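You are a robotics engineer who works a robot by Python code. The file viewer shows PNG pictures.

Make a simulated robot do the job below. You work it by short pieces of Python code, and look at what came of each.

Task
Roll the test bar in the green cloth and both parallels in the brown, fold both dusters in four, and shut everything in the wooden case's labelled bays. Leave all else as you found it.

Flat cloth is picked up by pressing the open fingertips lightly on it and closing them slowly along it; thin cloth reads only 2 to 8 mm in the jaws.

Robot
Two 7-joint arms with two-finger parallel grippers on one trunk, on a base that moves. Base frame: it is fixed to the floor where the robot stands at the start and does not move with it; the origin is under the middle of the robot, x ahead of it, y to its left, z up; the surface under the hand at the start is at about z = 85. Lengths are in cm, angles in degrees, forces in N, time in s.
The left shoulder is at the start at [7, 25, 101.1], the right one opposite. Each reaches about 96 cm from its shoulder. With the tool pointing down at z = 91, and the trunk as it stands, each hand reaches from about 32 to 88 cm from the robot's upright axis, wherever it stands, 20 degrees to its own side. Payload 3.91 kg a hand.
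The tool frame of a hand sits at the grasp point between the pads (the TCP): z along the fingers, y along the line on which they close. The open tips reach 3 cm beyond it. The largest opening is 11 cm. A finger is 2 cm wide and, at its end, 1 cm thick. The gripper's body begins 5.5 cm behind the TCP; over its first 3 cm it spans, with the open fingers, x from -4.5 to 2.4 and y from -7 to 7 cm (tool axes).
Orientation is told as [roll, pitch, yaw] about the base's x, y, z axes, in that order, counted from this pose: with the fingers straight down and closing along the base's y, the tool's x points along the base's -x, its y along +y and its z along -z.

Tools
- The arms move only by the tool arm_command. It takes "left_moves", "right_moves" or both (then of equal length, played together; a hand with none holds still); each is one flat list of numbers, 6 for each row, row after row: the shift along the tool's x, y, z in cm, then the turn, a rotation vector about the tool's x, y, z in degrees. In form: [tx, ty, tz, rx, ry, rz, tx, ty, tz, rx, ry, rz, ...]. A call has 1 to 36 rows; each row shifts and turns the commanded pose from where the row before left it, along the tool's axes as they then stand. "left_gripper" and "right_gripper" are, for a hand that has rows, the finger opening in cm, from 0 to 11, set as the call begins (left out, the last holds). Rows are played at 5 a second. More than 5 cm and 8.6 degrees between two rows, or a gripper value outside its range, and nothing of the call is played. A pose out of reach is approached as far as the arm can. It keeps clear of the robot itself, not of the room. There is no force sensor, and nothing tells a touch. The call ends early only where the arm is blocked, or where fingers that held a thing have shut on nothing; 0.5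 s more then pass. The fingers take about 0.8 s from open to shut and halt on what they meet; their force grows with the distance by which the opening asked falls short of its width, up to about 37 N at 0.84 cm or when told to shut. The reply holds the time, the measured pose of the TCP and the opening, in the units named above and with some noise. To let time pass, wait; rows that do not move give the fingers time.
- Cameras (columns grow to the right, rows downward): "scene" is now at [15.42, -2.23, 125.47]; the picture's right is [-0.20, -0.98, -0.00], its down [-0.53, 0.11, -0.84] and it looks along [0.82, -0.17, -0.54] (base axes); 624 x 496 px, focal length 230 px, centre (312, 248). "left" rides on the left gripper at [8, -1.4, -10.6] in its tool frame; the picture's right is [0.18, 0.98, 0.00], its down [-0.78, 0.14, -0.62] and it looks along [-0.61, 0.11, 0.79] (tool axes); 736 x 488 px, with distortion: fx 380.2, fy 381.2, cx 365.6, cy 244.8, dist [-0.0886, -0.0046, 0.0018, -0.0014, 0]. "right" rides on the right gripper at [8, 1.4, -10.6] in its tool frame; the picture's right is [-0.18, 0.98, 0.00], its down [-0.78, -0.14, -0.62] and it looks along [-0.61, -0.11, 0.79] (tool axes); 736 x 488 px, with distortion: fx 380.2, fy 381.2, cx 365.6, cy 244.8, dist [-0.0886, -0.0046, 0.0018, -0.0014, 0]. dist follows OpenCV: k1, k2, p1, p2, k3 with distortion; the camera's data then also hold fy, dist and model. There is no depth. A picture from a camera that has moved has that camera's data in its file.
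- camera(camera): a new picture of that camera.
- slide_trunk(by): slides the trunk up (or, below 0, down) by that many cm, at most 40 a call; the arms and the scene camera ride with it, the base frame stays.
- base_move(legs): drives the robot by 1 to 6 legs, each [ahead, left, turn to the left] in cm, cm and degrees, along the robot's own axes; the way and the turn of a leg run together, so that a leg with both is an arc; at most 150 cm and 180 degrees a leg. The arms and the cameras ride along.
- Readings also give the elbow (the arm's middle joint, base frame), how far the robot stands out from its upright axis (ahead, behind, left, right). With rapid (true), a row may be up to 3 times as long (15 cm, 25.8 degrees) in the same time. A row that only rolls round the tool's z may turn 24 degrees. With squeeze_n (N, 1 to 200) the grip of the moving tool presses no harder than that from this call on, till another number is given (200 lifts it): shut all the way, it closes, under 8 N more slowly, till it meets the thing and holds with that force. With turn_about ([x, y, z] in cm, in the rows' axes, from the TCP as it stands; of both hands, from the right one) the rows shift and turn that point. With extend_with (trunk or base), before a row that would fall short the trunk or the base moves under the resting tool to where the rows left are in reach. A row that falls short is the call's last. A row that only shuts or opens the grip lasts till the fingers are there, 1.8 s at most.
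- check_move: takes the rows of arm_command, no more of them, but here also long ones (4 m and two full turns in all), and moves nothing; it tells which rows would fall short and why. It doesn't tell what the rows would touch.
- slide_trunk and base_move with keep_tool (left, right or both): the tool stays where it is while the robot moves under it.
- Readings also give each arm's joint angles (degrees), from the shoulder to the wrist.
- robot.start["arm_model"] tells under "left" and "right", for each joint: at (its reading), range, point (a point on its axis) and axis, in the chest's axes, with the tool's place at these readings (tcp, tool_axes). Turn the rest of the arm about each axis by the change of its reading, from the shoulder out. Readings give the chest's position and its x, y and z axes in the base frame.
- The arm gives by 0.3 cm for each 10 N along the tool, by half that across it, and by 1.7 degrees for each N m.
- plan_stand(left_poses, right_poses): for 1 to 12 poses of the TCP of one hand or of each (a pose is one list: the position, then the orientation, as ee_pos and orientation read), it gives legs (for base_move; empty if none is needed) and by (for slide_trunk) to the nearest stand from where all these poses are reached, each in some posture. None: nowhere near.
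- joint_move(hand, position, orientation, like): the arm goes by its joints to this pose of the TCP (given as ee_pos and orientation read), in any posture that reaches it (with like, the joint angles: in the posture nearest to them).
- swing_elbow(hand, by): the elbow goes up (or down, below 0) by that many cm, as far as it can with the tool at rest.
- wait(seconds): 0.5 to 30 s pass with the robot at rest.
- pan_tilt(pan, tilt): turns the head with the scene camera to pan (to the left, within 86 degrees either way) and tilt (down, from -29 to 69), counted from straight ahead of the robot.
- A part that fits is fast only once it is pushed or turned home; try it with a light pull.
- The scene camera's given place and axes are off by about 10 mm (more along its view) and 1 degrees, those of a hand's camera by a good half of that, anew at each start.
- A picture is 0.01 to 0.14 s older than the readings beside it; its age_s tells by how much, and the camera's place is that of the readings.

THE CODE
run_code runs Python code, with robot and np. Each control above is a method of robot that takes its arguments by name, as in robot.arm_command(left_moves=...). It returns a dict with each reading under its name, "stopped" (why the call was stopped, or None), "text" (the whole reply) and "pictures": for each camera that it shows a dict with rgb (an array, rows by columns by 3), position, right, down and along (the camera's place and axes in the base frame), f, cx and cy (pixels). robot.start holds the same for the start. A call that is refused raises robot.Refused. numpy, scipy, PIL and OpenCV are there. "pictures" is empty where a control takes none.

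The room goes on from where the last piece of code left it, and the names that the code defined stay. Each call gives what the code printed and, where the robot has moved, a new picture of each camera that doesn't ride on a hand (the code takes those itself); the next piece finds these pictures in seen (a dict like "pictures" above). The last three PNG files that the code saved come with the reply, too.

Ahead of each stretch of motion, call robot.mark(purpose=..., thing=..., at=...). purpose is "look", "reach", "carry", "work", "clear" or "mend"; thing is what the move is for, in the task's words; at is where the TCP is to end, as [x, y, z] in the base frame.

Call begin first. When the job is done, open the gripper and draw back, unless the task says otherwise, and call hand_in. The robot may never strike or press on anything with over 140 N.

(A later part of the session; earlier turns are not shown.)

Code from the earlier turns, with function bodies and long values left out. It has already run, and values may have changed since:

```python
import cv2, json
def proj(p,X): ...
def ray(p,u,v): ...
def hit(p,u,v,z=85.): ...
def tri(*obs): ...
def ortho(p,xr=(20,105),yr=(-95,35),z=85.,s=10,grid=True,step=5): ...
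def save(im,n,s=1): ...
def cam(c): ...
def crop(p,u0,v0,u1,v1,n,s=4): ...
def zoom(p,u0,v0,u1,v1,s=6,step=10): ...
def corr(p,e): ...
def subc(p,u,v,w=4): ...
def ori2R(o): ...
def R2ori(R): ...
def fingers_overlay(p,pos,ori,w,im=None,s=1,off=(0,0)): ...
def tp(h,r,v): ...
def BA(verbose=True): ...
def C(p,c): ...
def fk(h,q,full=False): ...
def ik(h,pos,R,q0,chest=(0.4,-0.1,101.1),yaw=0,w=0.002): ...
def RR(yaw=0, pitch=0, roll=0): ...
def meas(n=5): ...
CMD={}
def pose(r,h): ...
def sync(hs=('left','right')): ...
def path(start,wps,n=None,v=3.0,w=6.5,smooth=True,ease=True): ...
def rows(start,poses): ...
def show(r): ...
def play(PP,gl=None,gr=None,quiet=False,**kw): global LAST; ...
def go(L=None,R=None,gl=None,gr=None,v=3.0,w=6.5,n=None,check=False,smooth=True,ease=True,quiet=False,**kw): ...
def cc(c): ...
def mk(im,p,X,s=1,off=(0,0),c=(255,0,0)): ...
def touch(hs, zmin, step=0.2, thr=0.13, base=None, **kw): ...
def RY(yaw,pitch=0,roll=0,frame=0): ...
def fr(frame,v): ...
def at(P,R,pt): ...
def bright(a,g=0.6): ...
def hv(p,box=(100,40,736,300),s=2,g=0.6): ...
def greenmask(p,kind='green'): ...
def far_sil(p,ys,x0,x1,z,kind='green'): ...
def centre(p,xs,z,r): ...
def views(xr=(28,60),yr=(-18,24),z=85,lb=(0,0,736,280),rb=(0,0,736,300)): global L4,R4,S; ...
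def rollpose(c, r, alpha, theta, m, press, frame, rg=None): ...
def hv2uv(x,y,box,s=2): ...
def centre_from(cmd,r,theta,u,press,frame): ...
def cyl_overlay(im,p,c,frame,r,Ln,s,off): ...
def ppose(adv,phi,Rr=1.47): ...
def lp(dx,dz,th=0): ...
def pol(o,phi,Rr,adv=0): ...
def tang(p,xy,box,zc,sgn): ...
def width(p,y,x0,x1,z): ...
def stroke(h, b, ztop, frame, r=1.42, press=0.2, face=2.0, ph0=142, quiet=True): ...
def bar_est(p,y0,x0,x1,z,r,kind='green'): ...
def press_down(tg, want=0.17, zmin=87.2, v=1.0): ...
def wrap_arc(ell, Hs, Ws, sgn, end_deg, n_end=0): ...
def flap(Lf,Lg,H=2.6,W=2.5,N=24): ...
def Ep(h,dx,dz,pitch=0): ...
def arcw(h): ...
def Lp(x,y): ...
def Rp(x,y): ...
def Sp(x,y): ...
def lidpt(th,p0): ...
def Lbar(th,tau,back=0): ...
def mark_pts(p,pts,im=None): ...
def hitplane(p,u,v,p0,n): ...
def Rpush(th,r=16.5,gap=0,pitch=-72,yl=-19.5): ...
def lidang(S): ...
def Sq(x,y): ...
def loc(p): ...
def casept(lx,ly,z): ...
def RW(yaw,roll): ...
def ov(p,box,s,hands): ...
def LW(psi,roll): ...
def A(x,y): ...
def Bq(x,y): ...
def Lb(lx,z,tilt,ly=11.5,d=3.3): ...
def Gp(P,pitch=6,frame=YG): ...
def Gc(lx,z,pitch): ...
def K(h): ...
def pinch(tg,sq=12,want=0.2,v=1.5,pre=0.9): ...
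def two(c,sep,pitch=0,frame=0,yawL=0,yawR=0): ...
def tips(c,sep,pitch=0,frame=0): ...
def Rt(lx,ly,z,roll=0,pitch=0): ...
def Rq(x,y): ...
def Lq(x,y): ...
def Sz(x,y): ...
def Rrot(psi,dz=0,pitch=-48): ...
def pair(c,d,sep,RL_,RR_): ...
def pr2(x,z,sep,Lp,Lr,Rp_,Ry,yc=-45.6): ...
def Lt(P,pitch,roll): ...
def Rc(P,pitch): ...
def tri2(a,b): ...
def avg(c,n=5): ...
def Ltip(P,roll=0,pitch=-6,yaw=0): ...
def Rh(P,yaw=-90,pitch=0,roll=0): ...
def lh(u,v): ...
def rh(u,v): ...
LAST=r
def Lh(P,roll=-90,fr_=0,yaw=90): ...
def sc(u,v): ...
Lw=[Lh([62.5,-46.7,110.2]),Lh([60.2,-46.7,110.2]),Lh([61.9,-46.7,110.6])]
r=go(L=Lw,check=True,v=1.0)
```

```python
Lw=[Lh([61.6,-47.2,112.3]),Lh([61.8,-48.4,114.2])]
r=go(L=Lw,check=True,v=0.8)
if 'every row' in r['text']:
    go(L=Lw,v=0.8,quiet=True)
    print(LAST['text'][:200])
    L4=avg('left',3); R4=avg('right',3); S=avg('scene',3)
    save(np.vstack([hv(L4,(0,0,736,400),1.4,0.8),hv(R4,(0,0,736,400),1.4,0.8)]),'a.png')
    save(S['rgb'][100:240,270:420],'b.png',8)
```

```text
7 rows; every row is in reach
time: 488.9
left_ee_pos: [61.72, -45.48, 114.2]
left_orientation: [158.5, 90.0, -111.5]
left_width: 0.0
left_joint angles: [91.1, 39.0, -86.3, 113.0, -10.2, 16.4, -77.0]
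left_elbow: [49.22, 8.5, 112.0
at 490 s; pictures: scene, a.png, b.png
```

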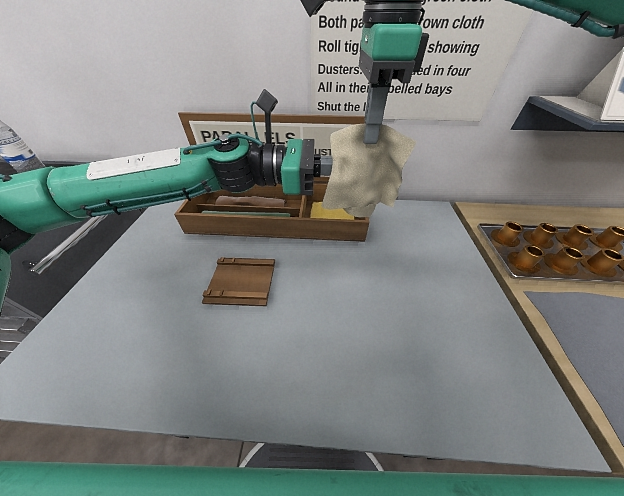

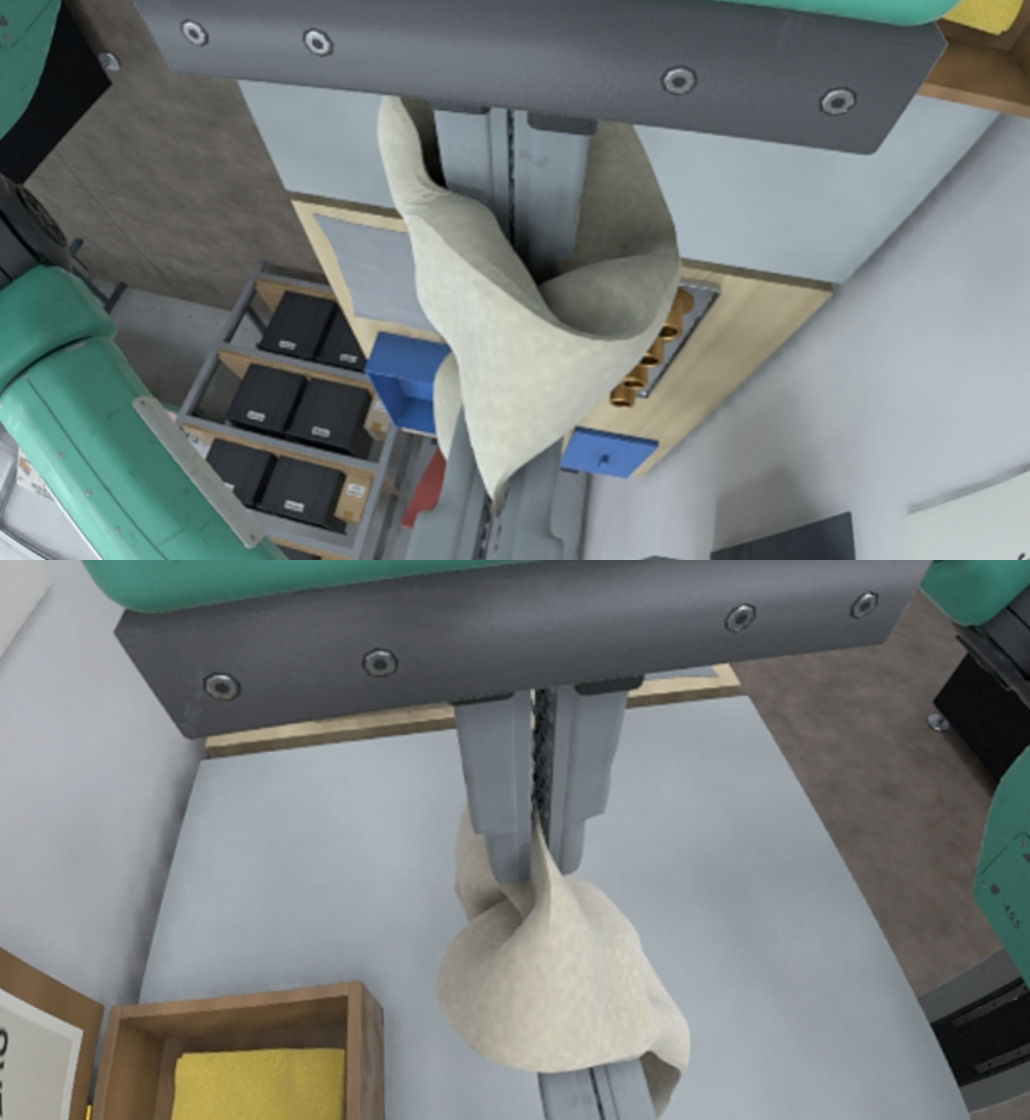

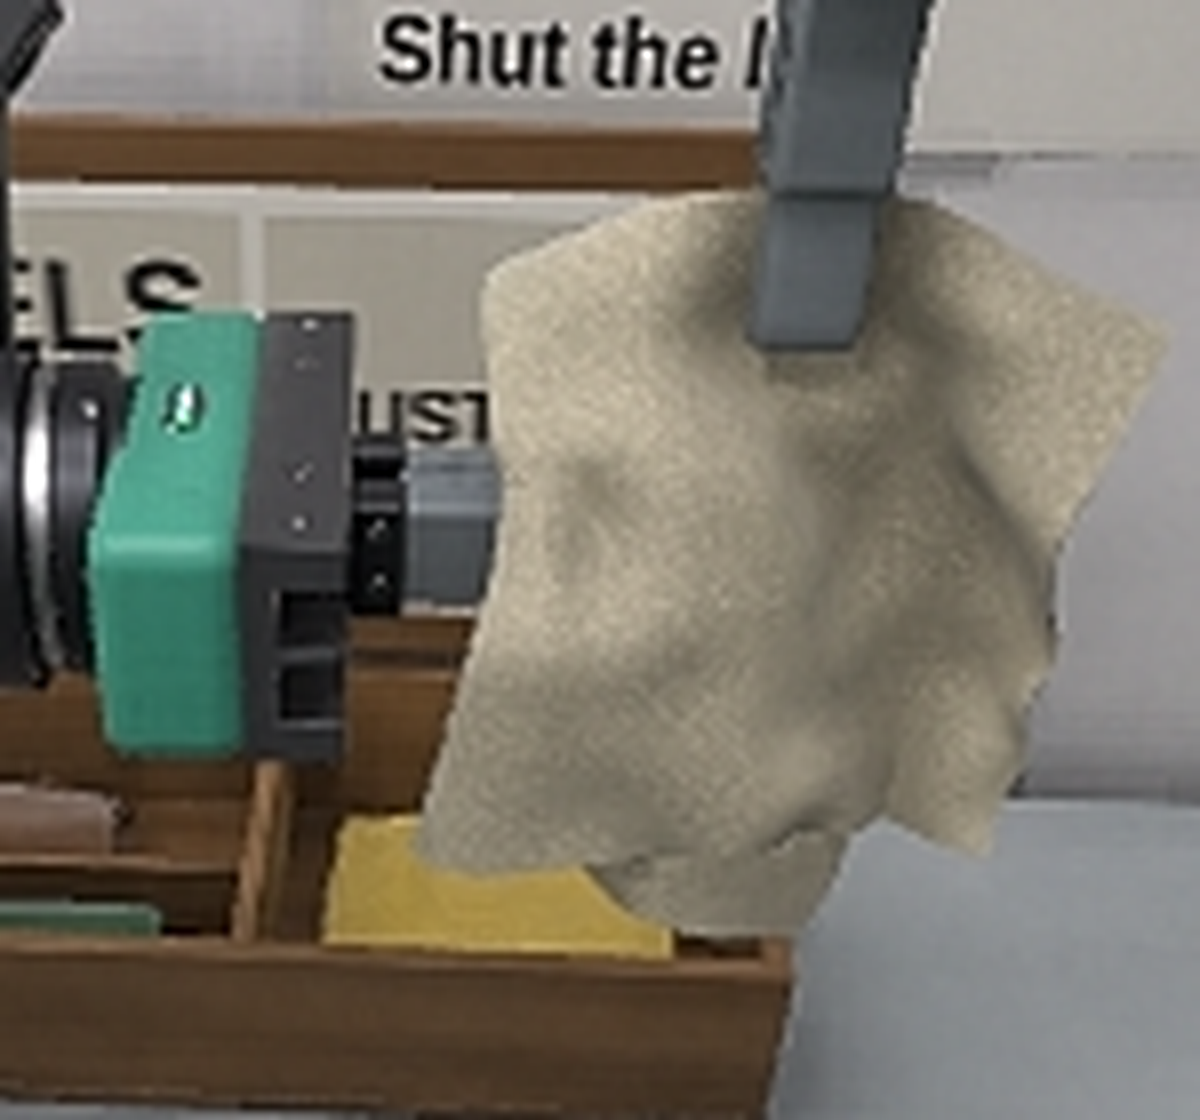

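```python
Lw=[Lh([59.5,-48.4,113.8]),Lh([64.0,-48.4,113.8]),Lh([61.9,-48.4,114.0])]
r=go(L=Lw,check=True,v=1.3)
if 'every row' in r['text']:
    go(L=Lw,v=1.3,quiet=True)
    print(LAST['text'][:200])
    L4=avg('left',3); R4=avg('right',3); S=avg('scene',3)
    save(np.vstack([hv(L4,(0,0,736,400),1.4,0.8),hv(R4,(0,0,736,400),1.4,0.8)]),'a.png')
    save(S['rgb'][100:240,270:420],'b.png',8)
```

```text
9 rows; every row is in reach
time: 491.9
left_ee_pos: [61.85, -45.43, 113.99]
left_orientation: [-128.2, 89.9, -38.1]
left_width: 0.0
left_joint angles: [90.4, 39.0, -85.7, 112.8, -11.6, 16.5, -76.1]
left_elbow: [49.2, 8.41, 111.
at 493 s; pictures: scene, a.png, b.png
```

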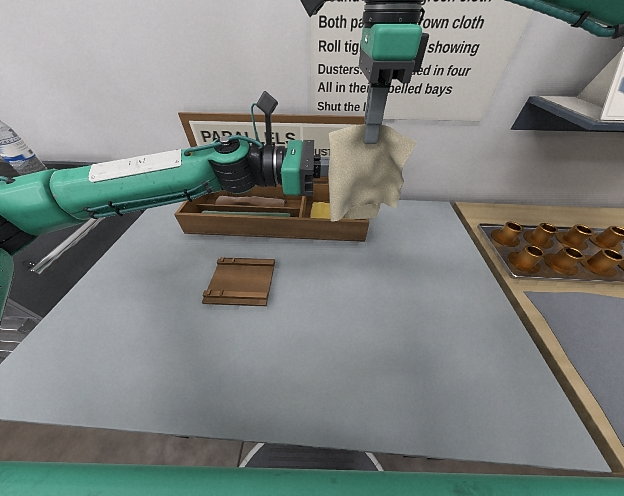

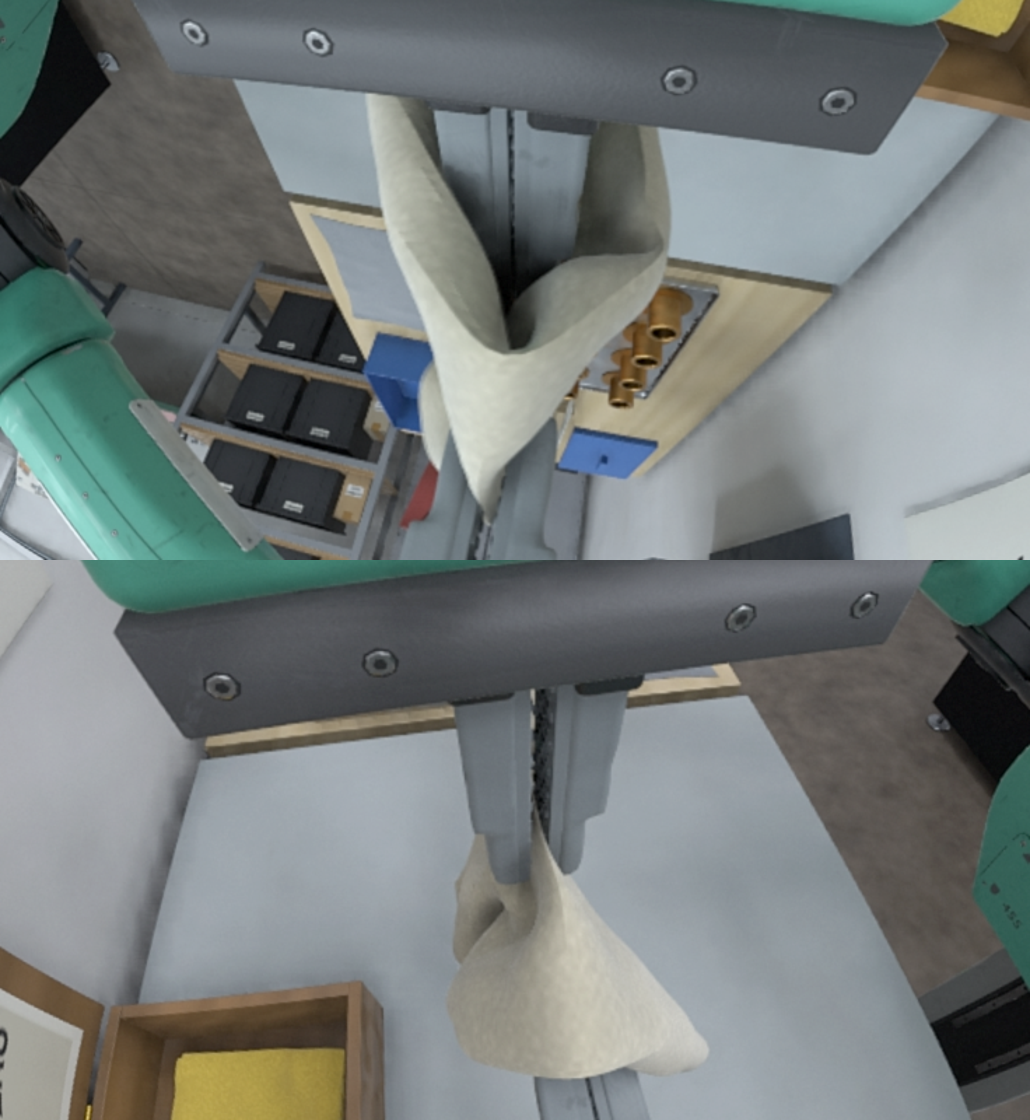

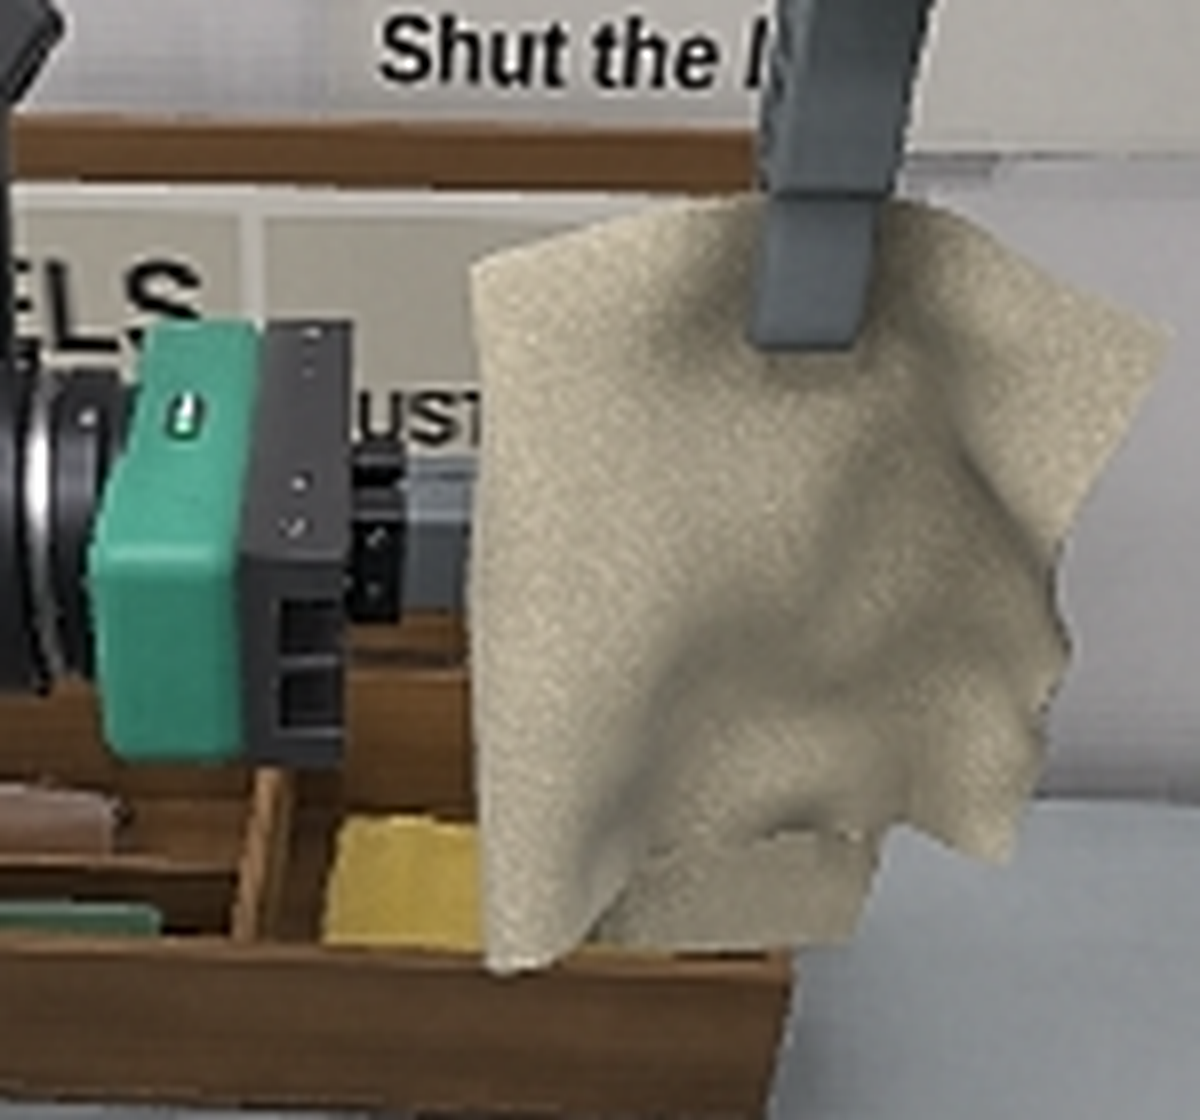

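```python
Lw=[Lh([60.2,-48.0,113.0]),Lh([58.4,-48.0,113.2]),Lh([60,-48.4,114.0]),Lh([62.0,-48.5,114.2])]
r=go(L=Lw,check=True,v=1.2)
if 'every row' in r['text']:
    go(L=Lw,v=1.2,quiet=True)
    print(LAST['text'][:200])
    L4=avg('left',3); R4=avg('right',3); S=avg('scene',3)
    save(np.vstack([hv(L4,(0,0,736,400),1.4,0.8),hv(R4,(0,0,736,400),1.4,0.8)]),'a.png')
    save(S['rgb'][100:240,270:420],'b.png',8)
```

```text
8 rows; every row is in reach
time: 494.8
left_ee_pos: [62.04, -45.53, 114.22]
left_orientation: [158.2, 89.9, -111.9]
left_width: 0.0
left_joint angles: [91.2, 38.8, -86.3, 112.4, -9.9, 16.7, -77.3]
left_elbow: [49.3, 8.31, 112.0
at 495 s; pictures: scene, a.png, b.png
```

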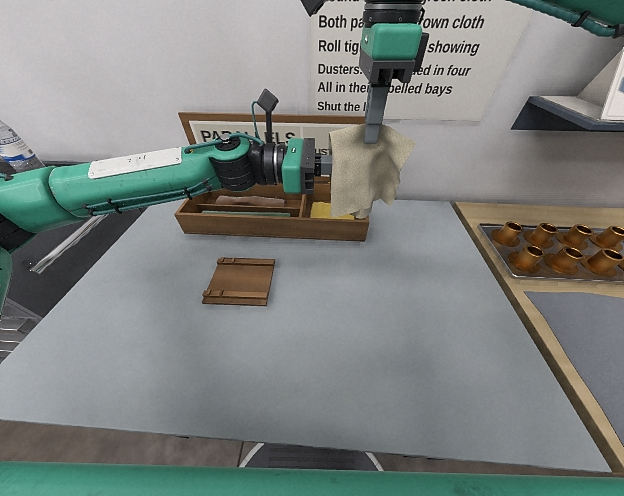

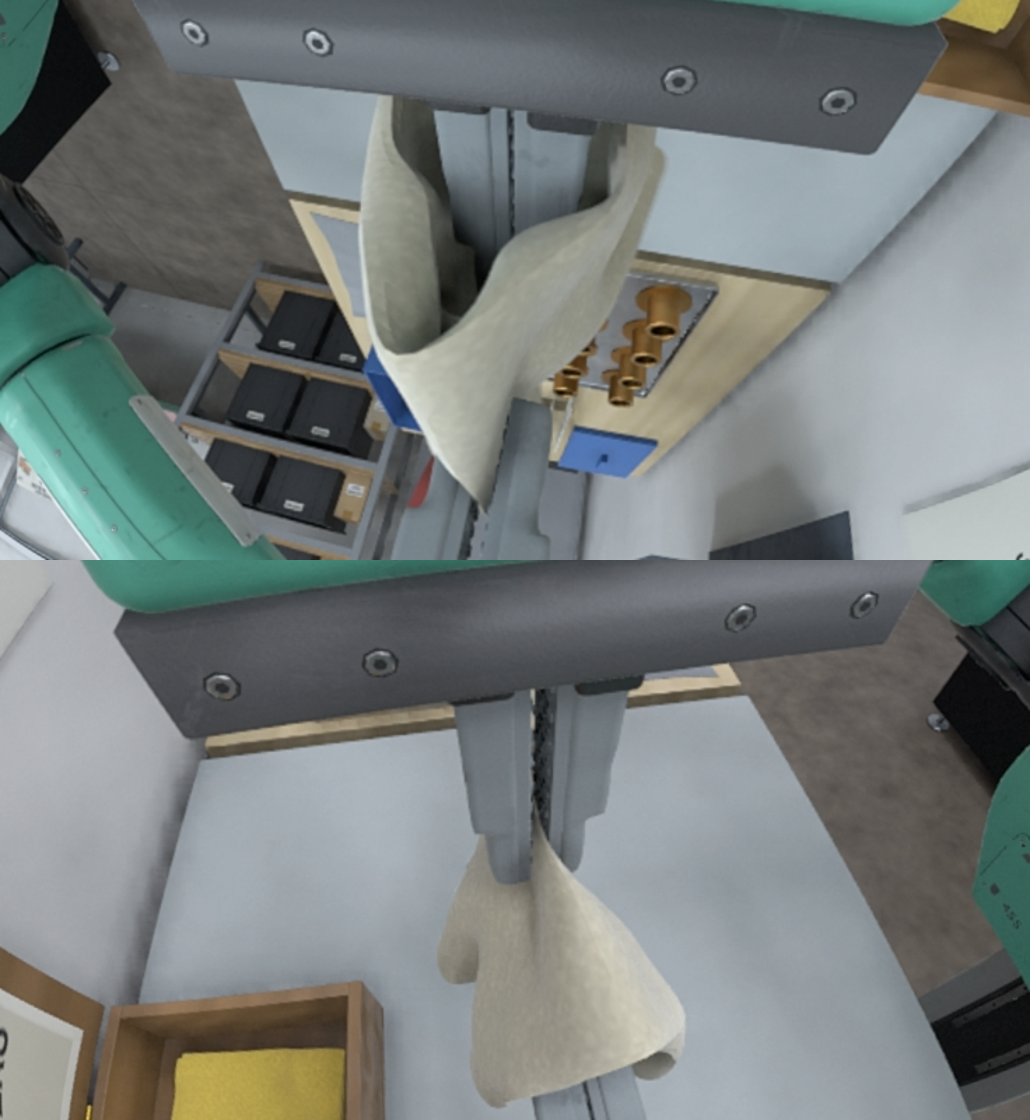

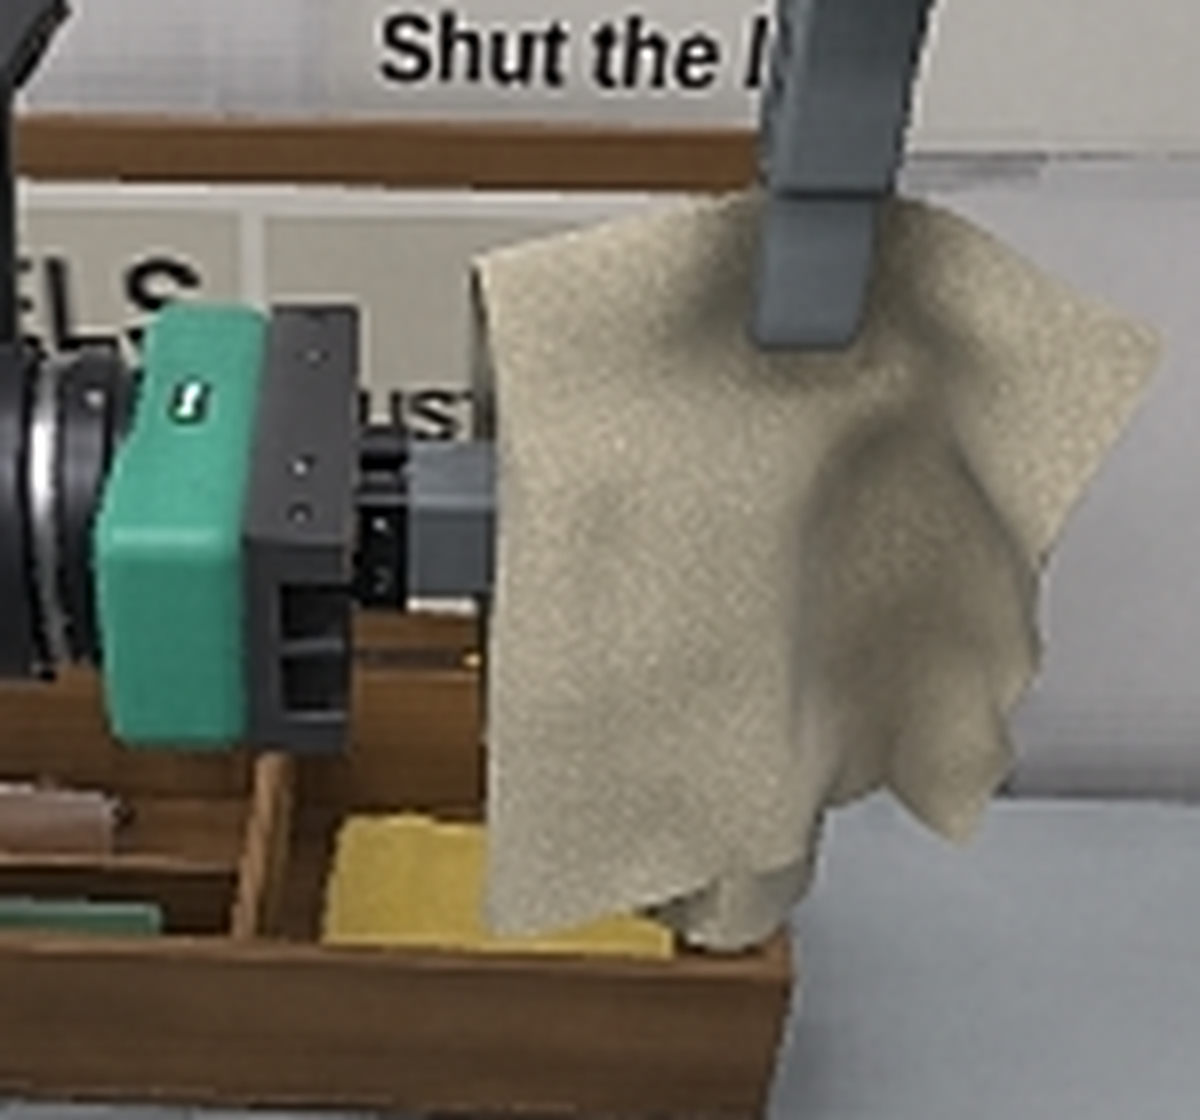

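```python
robot.mark(purpose='mend',thing='cream duster',at=[62,-48,120.3])
go(L=[Lh([61.5,-48.7,114.6])],v=0.5,quiet=True)
try:
    go(L=[Lh([61.6,-48.7,115.0])],R=[Rh([62,-48.2,117.6])],gr=2.4,n=4,quiet=True)
except RuntimeError as e:
    print(e); sync()
print(LAST['text'][:380])
L4=avg('left',3); R4=avg('right',3); S=avg('scene',3)
save(np.vstack([hv(L4,(0,0,736,400),1.4,0.8),hv(R4,(0,0,736,400),1.4,0.8)]),'a.png')
save(S['rgb'][100:240,270:420],'b.png',8)
```

```text
time: 497.2
left_ee_pos: [61.56, -45.77, 114.98]
left_orientation: [-137.0, 90.0, -47.0]
left_width: 0.0
left_joint angles: [92.3, 38.7, -86.5, 113.1, -9.8, 15.9, -76.3]
left_elbow: [49.29, 8.31, 112.58]
right_ee_pos: [62.02, -48.34, 120.58]
right_orientation: [-0.2, 0.1, -90.0]
right_width: 2.44
right_joint angles: [121.4, 27.0, -88.2, 93.8, -60.4, 103.4, -19.2]
right_elbow: [
at 499 s; pictures: scene, a.png, b.png
```

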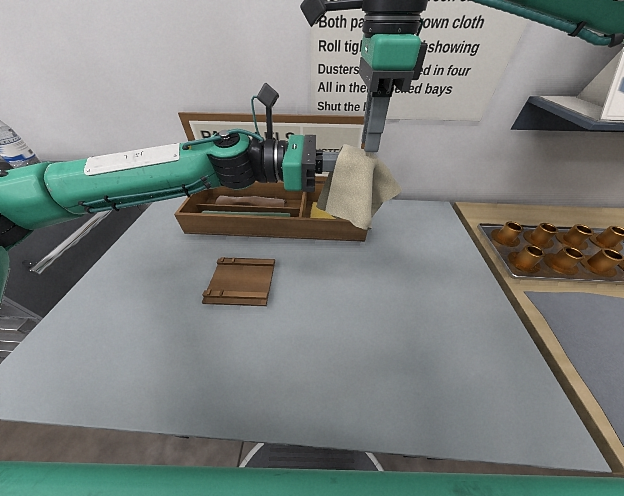

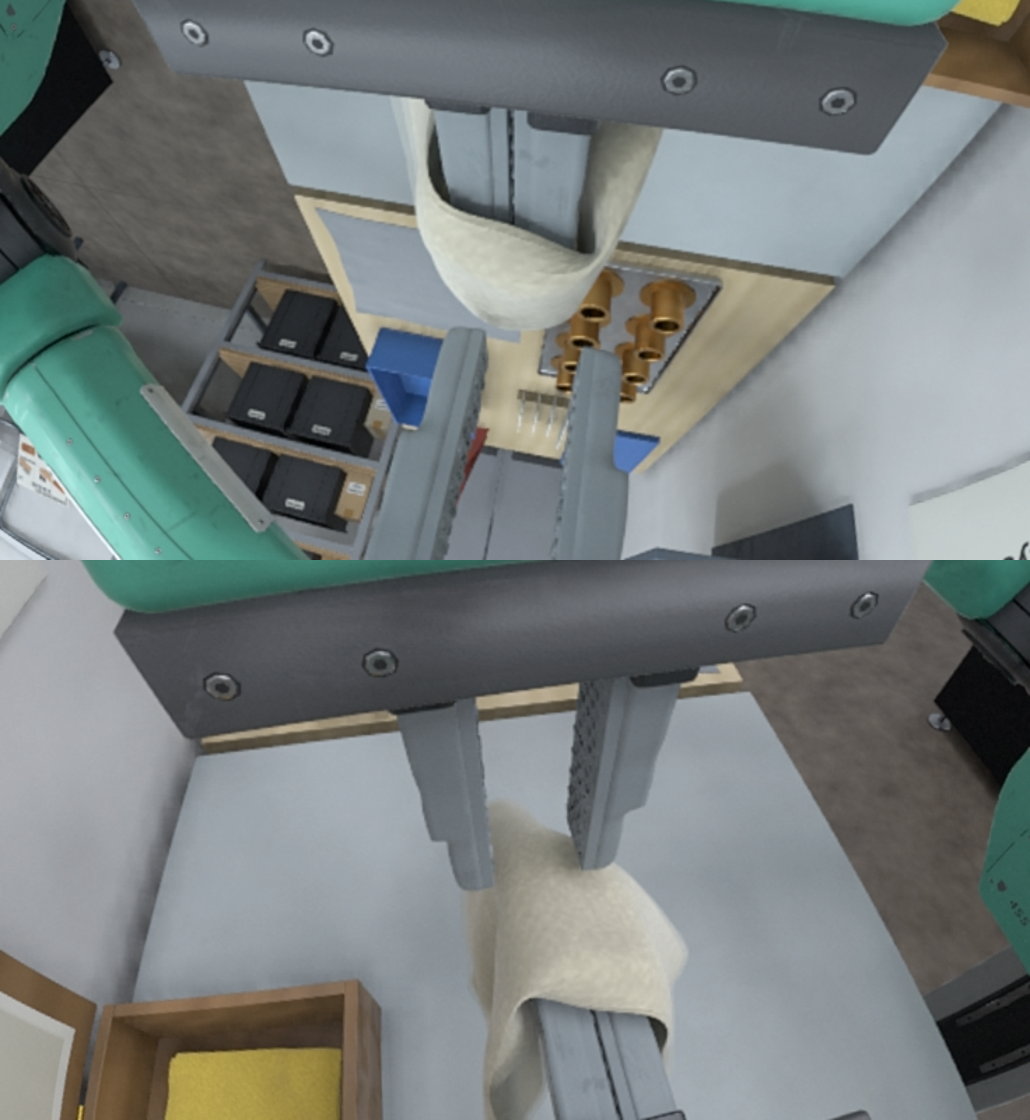

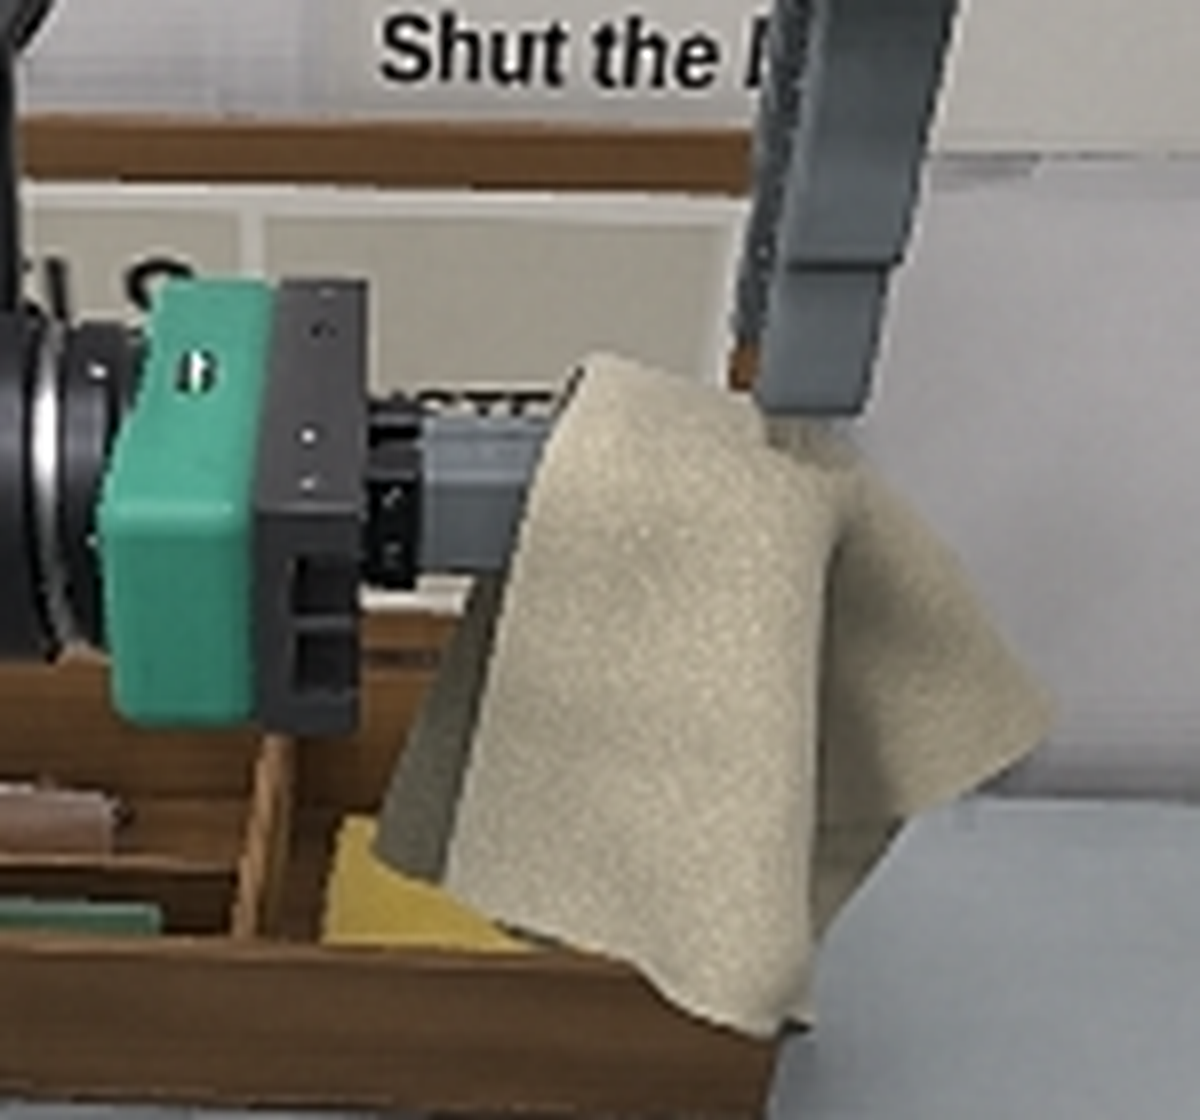

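```python
L4=avg('left',3); R4=avg('right',4); S=avg('scene',6)
save(hv(R4,(200,0,480,280),4,1.0),'a.png')
def orthoX(p,x,yr,zr,s=40):
    ys=np.arange(yr[1],yr[0],-1/s); zs=np.arange(zr[1],zr[0],-1/s); Y,Z=np.meshgrid(ys,zs)
    uv=proj(p,np.stack([np.full_like(Y,x),Y,Z],-1)).astype(np.float32)
    im=cv2.remap(np.ascontiguousarray(p['rgb']),uv[...,0],uv[...,1],cv2.INTER_CUBIC); ov=im.copy()
    for z in range(int(zr[0]),int(zr[1])+1,2):
        r=int((zr[1]-z)*s); cv2.line(ov,(0,r),(im.shape[1],r),(255,255,255),1)
    for y in range(int(yr[0]),int(yr[1])+1,2):
        c=int((yr[1]-y)*s); cv2.line(ov,(c,0),(c,im.shape[0]),(255,255,255),1)
    im=cv2.addWeighted(ov,0.25,im,0.75,0)
    for z in range(int(zr[0]),int(zr[1])+1,2): cv2.putText(im,str(z),(2,int((zr[1]-z)*s)+4),0,0.45,(255,0,0),1)
    for y in range(int(yr[0]),int(yr[1])+1,2): cv2.putText(im,str(y),(int((yr[1]-y)*s)-12,12),0,0.45,(255,0,0),1)
    return im
save(orthoX(S,61.5,(-58,-36),(98,122),44),'b.png')
print(robot.camera(camera='scene')['text'][-60:])
```

```text
taken
at 499 s; pictures: a.png, b.png
```

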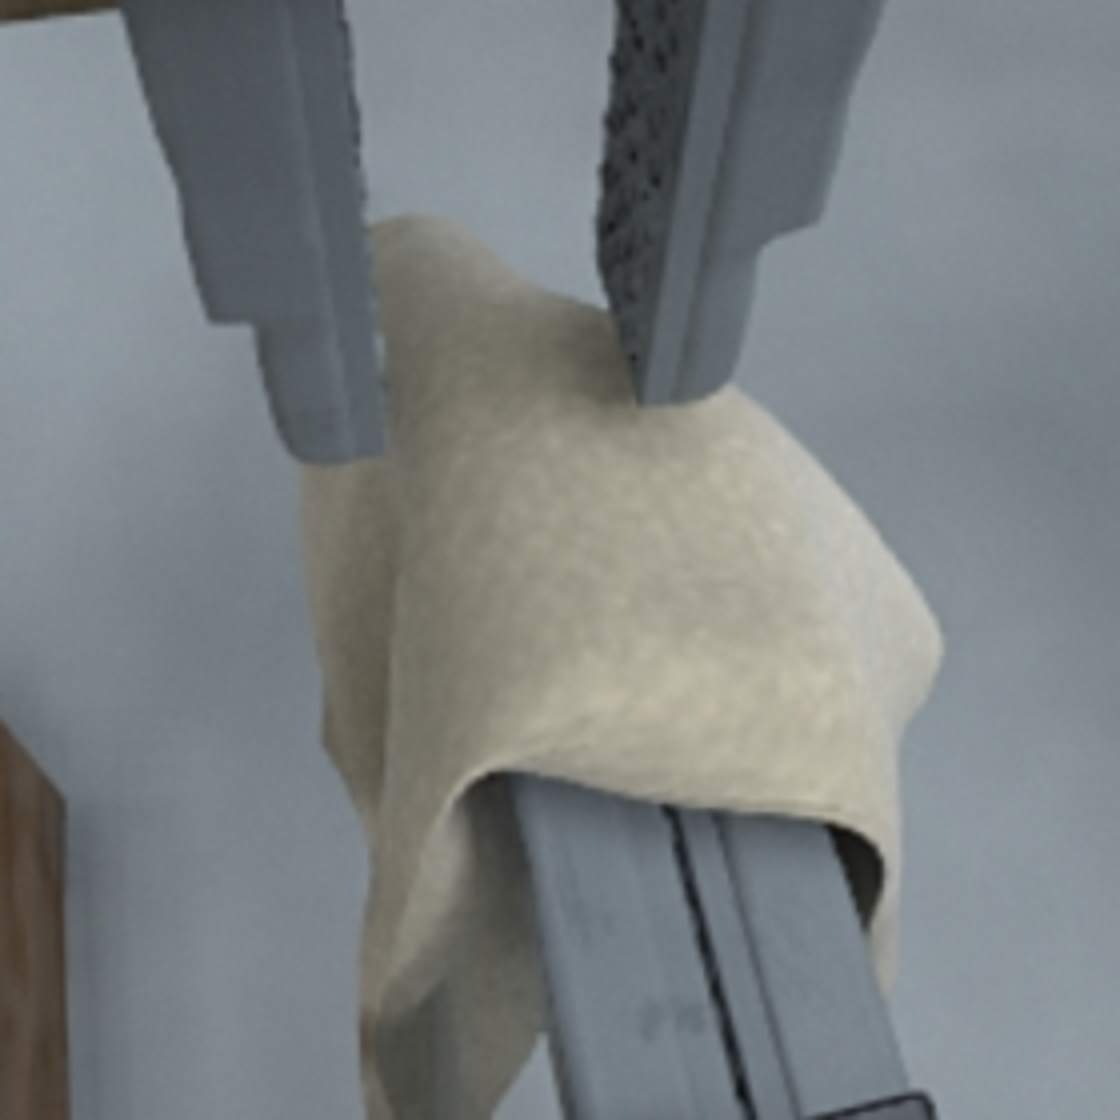

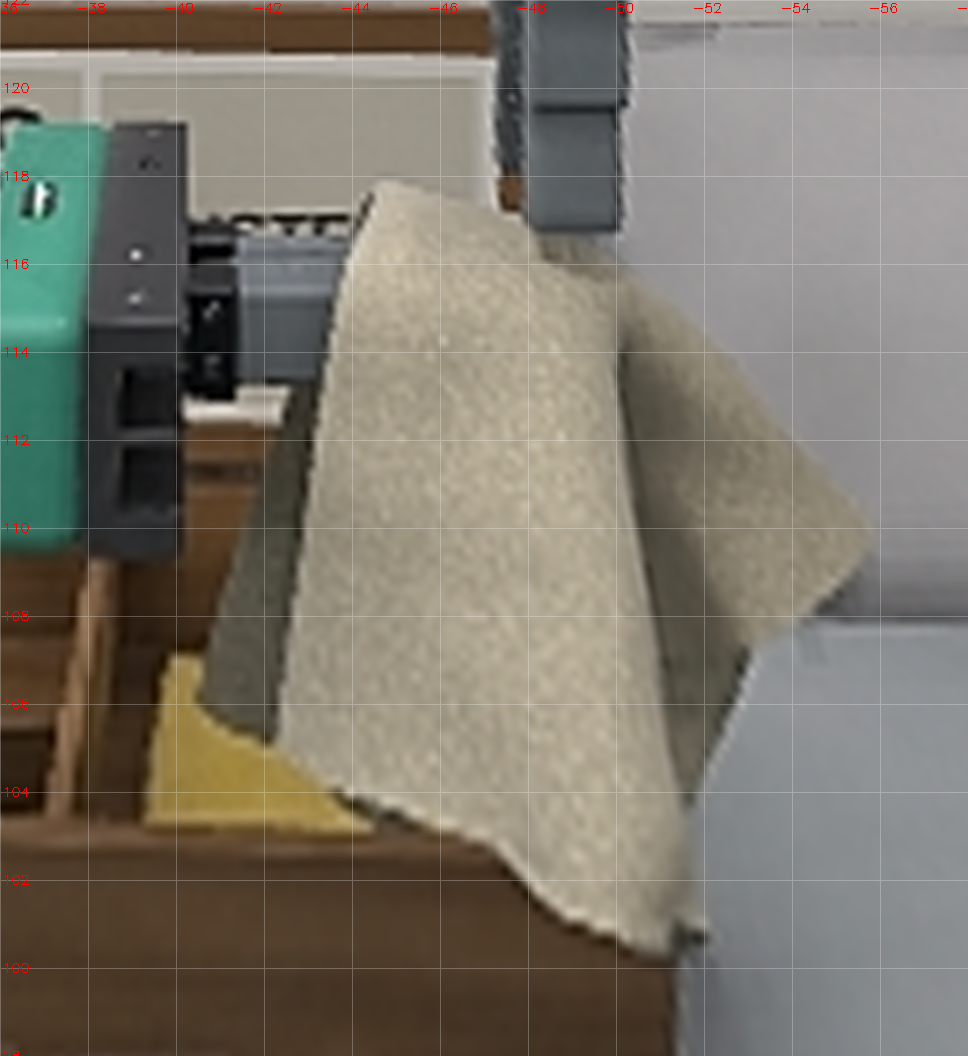

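```python
def rz(u,v): return (480-u/4,280-v/4)
def so(y,z): return tuple(proj(S,np.array([61.5,y,z])))
print('far end',tri((S,*so(-55.75,109.8)),(R4,*rz(415,215))))
print('pleat bottom',tri((S,*so(-50.5,100.5)),(R4,*rz(942,650))))
print('near end',tri((S,*so(-44.5,117.85)),(R4,*rz(490,770))))
# left fingertips as seen by the right camera
Pl,Rl=pose(LAST,'left')
im=hv(R4,(200,0,480,280),4,1.0).copy()
for P,c in [(Pl+Rl@np.array(q)+[-0.3,0.45,0.35],(255,0,0)) for q in([1,1.15,3],[1,-1.15,3],[1,1.5,-2],[1,-1.5,-2],[1,0,-2],[1,0,0])]:
    u,v=proj(R4,P); cv2.circle(im,(int((480-u)*4),int((280-v)*4)),5,c,-1)
for x in (60,61,62,63,64):
    u,v=proj(R4,np.array([x,-51.0,113.6])); cv2.circle(im,(int((480-u)*4),int((280-v)*4)),4,(0,0,255),-1); cv2.putText(im,str(x),(int((480-u)*4)-10,int((280-v)*4)-8),0,0.5,(0,0,255),1)
save(im,'a.png')
def Rq(s,d,tilt=44,x=62.3):
    P=np.array([x,-48.5,116.2])+s*np.array([0,-0.69,-0.72])+d*np.array([0,0.72,-0.69])
    return at(P,RY(-90,0,tilt),[0,0,3])
Rw=[Rq(1.8,-3.0,15),Rq(3.6,-1.2),Rq(3.6,2.1)]
r=go(R=Rw,check=True,v=1.5)
q=np.array(LAST['right_joint angles'])
for w_ in Rw:
    q,e,pts=ik('right',*w_,q,chest=LAST['chest position']); print(np.round(q),round(e,2),np.round(pts[3]))
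```

```text
far end (array([ 61.85, -55.86, 109.56]), array([0.04, 0.04]))
pleat bottom (array([ 54.47, -48.07, 106.47]), array([0.5, 0.5]))
near end (array([ 62.95, -44.49, 117.23]), array([0.17, 0.17]))
12 rows; every row is in reach
[116.  39. -84.  99. -59.  94. -24.] 0.0 [ 46. -89. 126.]
[103.  52. -78. 107. -52.  71. -32.] 0.0 [ 42. -96. 118.]
[102.  51. -79. 109. -54.  68. -30.] 0.0 [ 43. -95. 117.]
at 499 s; pictures: scene, a.png
```

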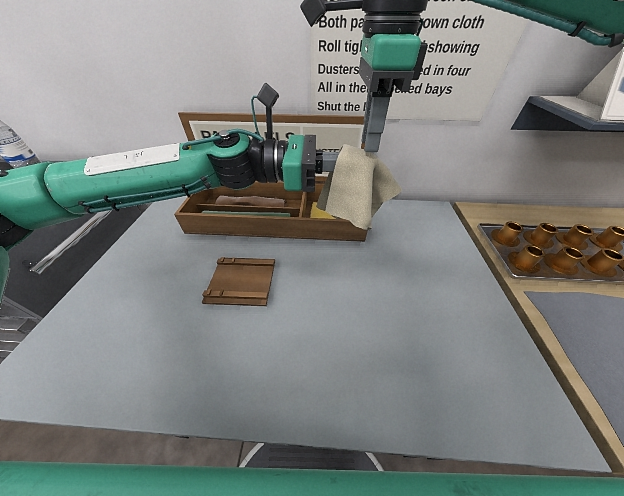

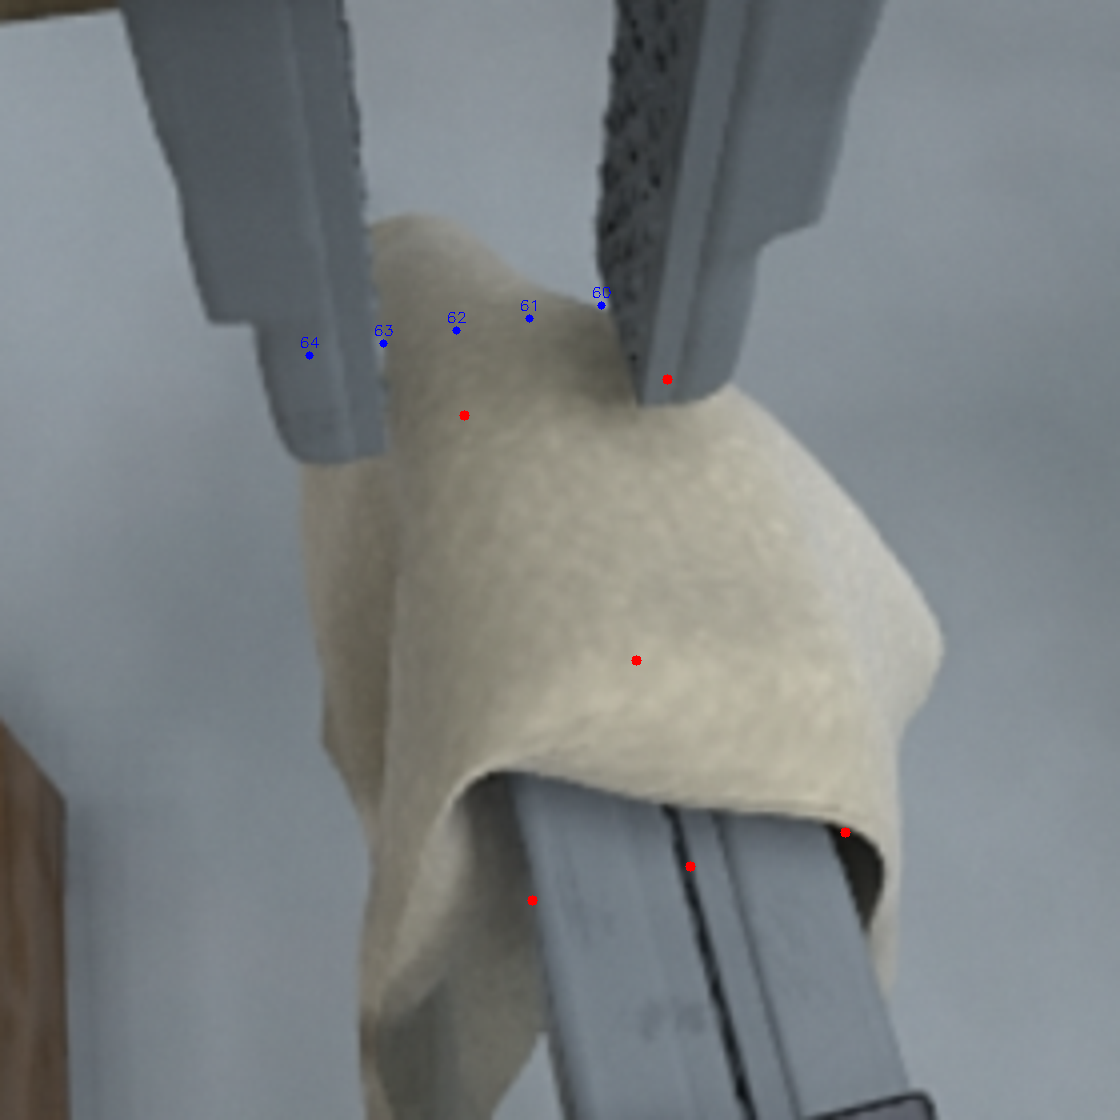

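```python
Rw=[(CMD['right'][0]+[0.1,-1.2,0.3],RY(-90,0,10)),Rq(3.0,-2.0,32,62.2),Rq(3.7,-0.9,43,62.2)]
r=go(R=Rw,check=True,v=1.5)
if 'every row' in r['text']:
    go(R=Rw,gr=3.8,v=1.5,quiet=True)
    L4=avg('left',3); R4=avg('right',3); S=avg('scene',4)
    save(hv(R4,(200,0,480,280),4,1.0),'a.png')
    save(orthoX(S,61.5,(-60,-38),(98,122),44),'b.png')
    print(LAST['right_ee_pos'],LAST['right_elbow'])
```

```text
8 rows; every row is in reach
[62.23, -53.85, 116.26] [42.29, -95.62, 117.42]
at 502 s; pictures: scene, a.png, b.png
```

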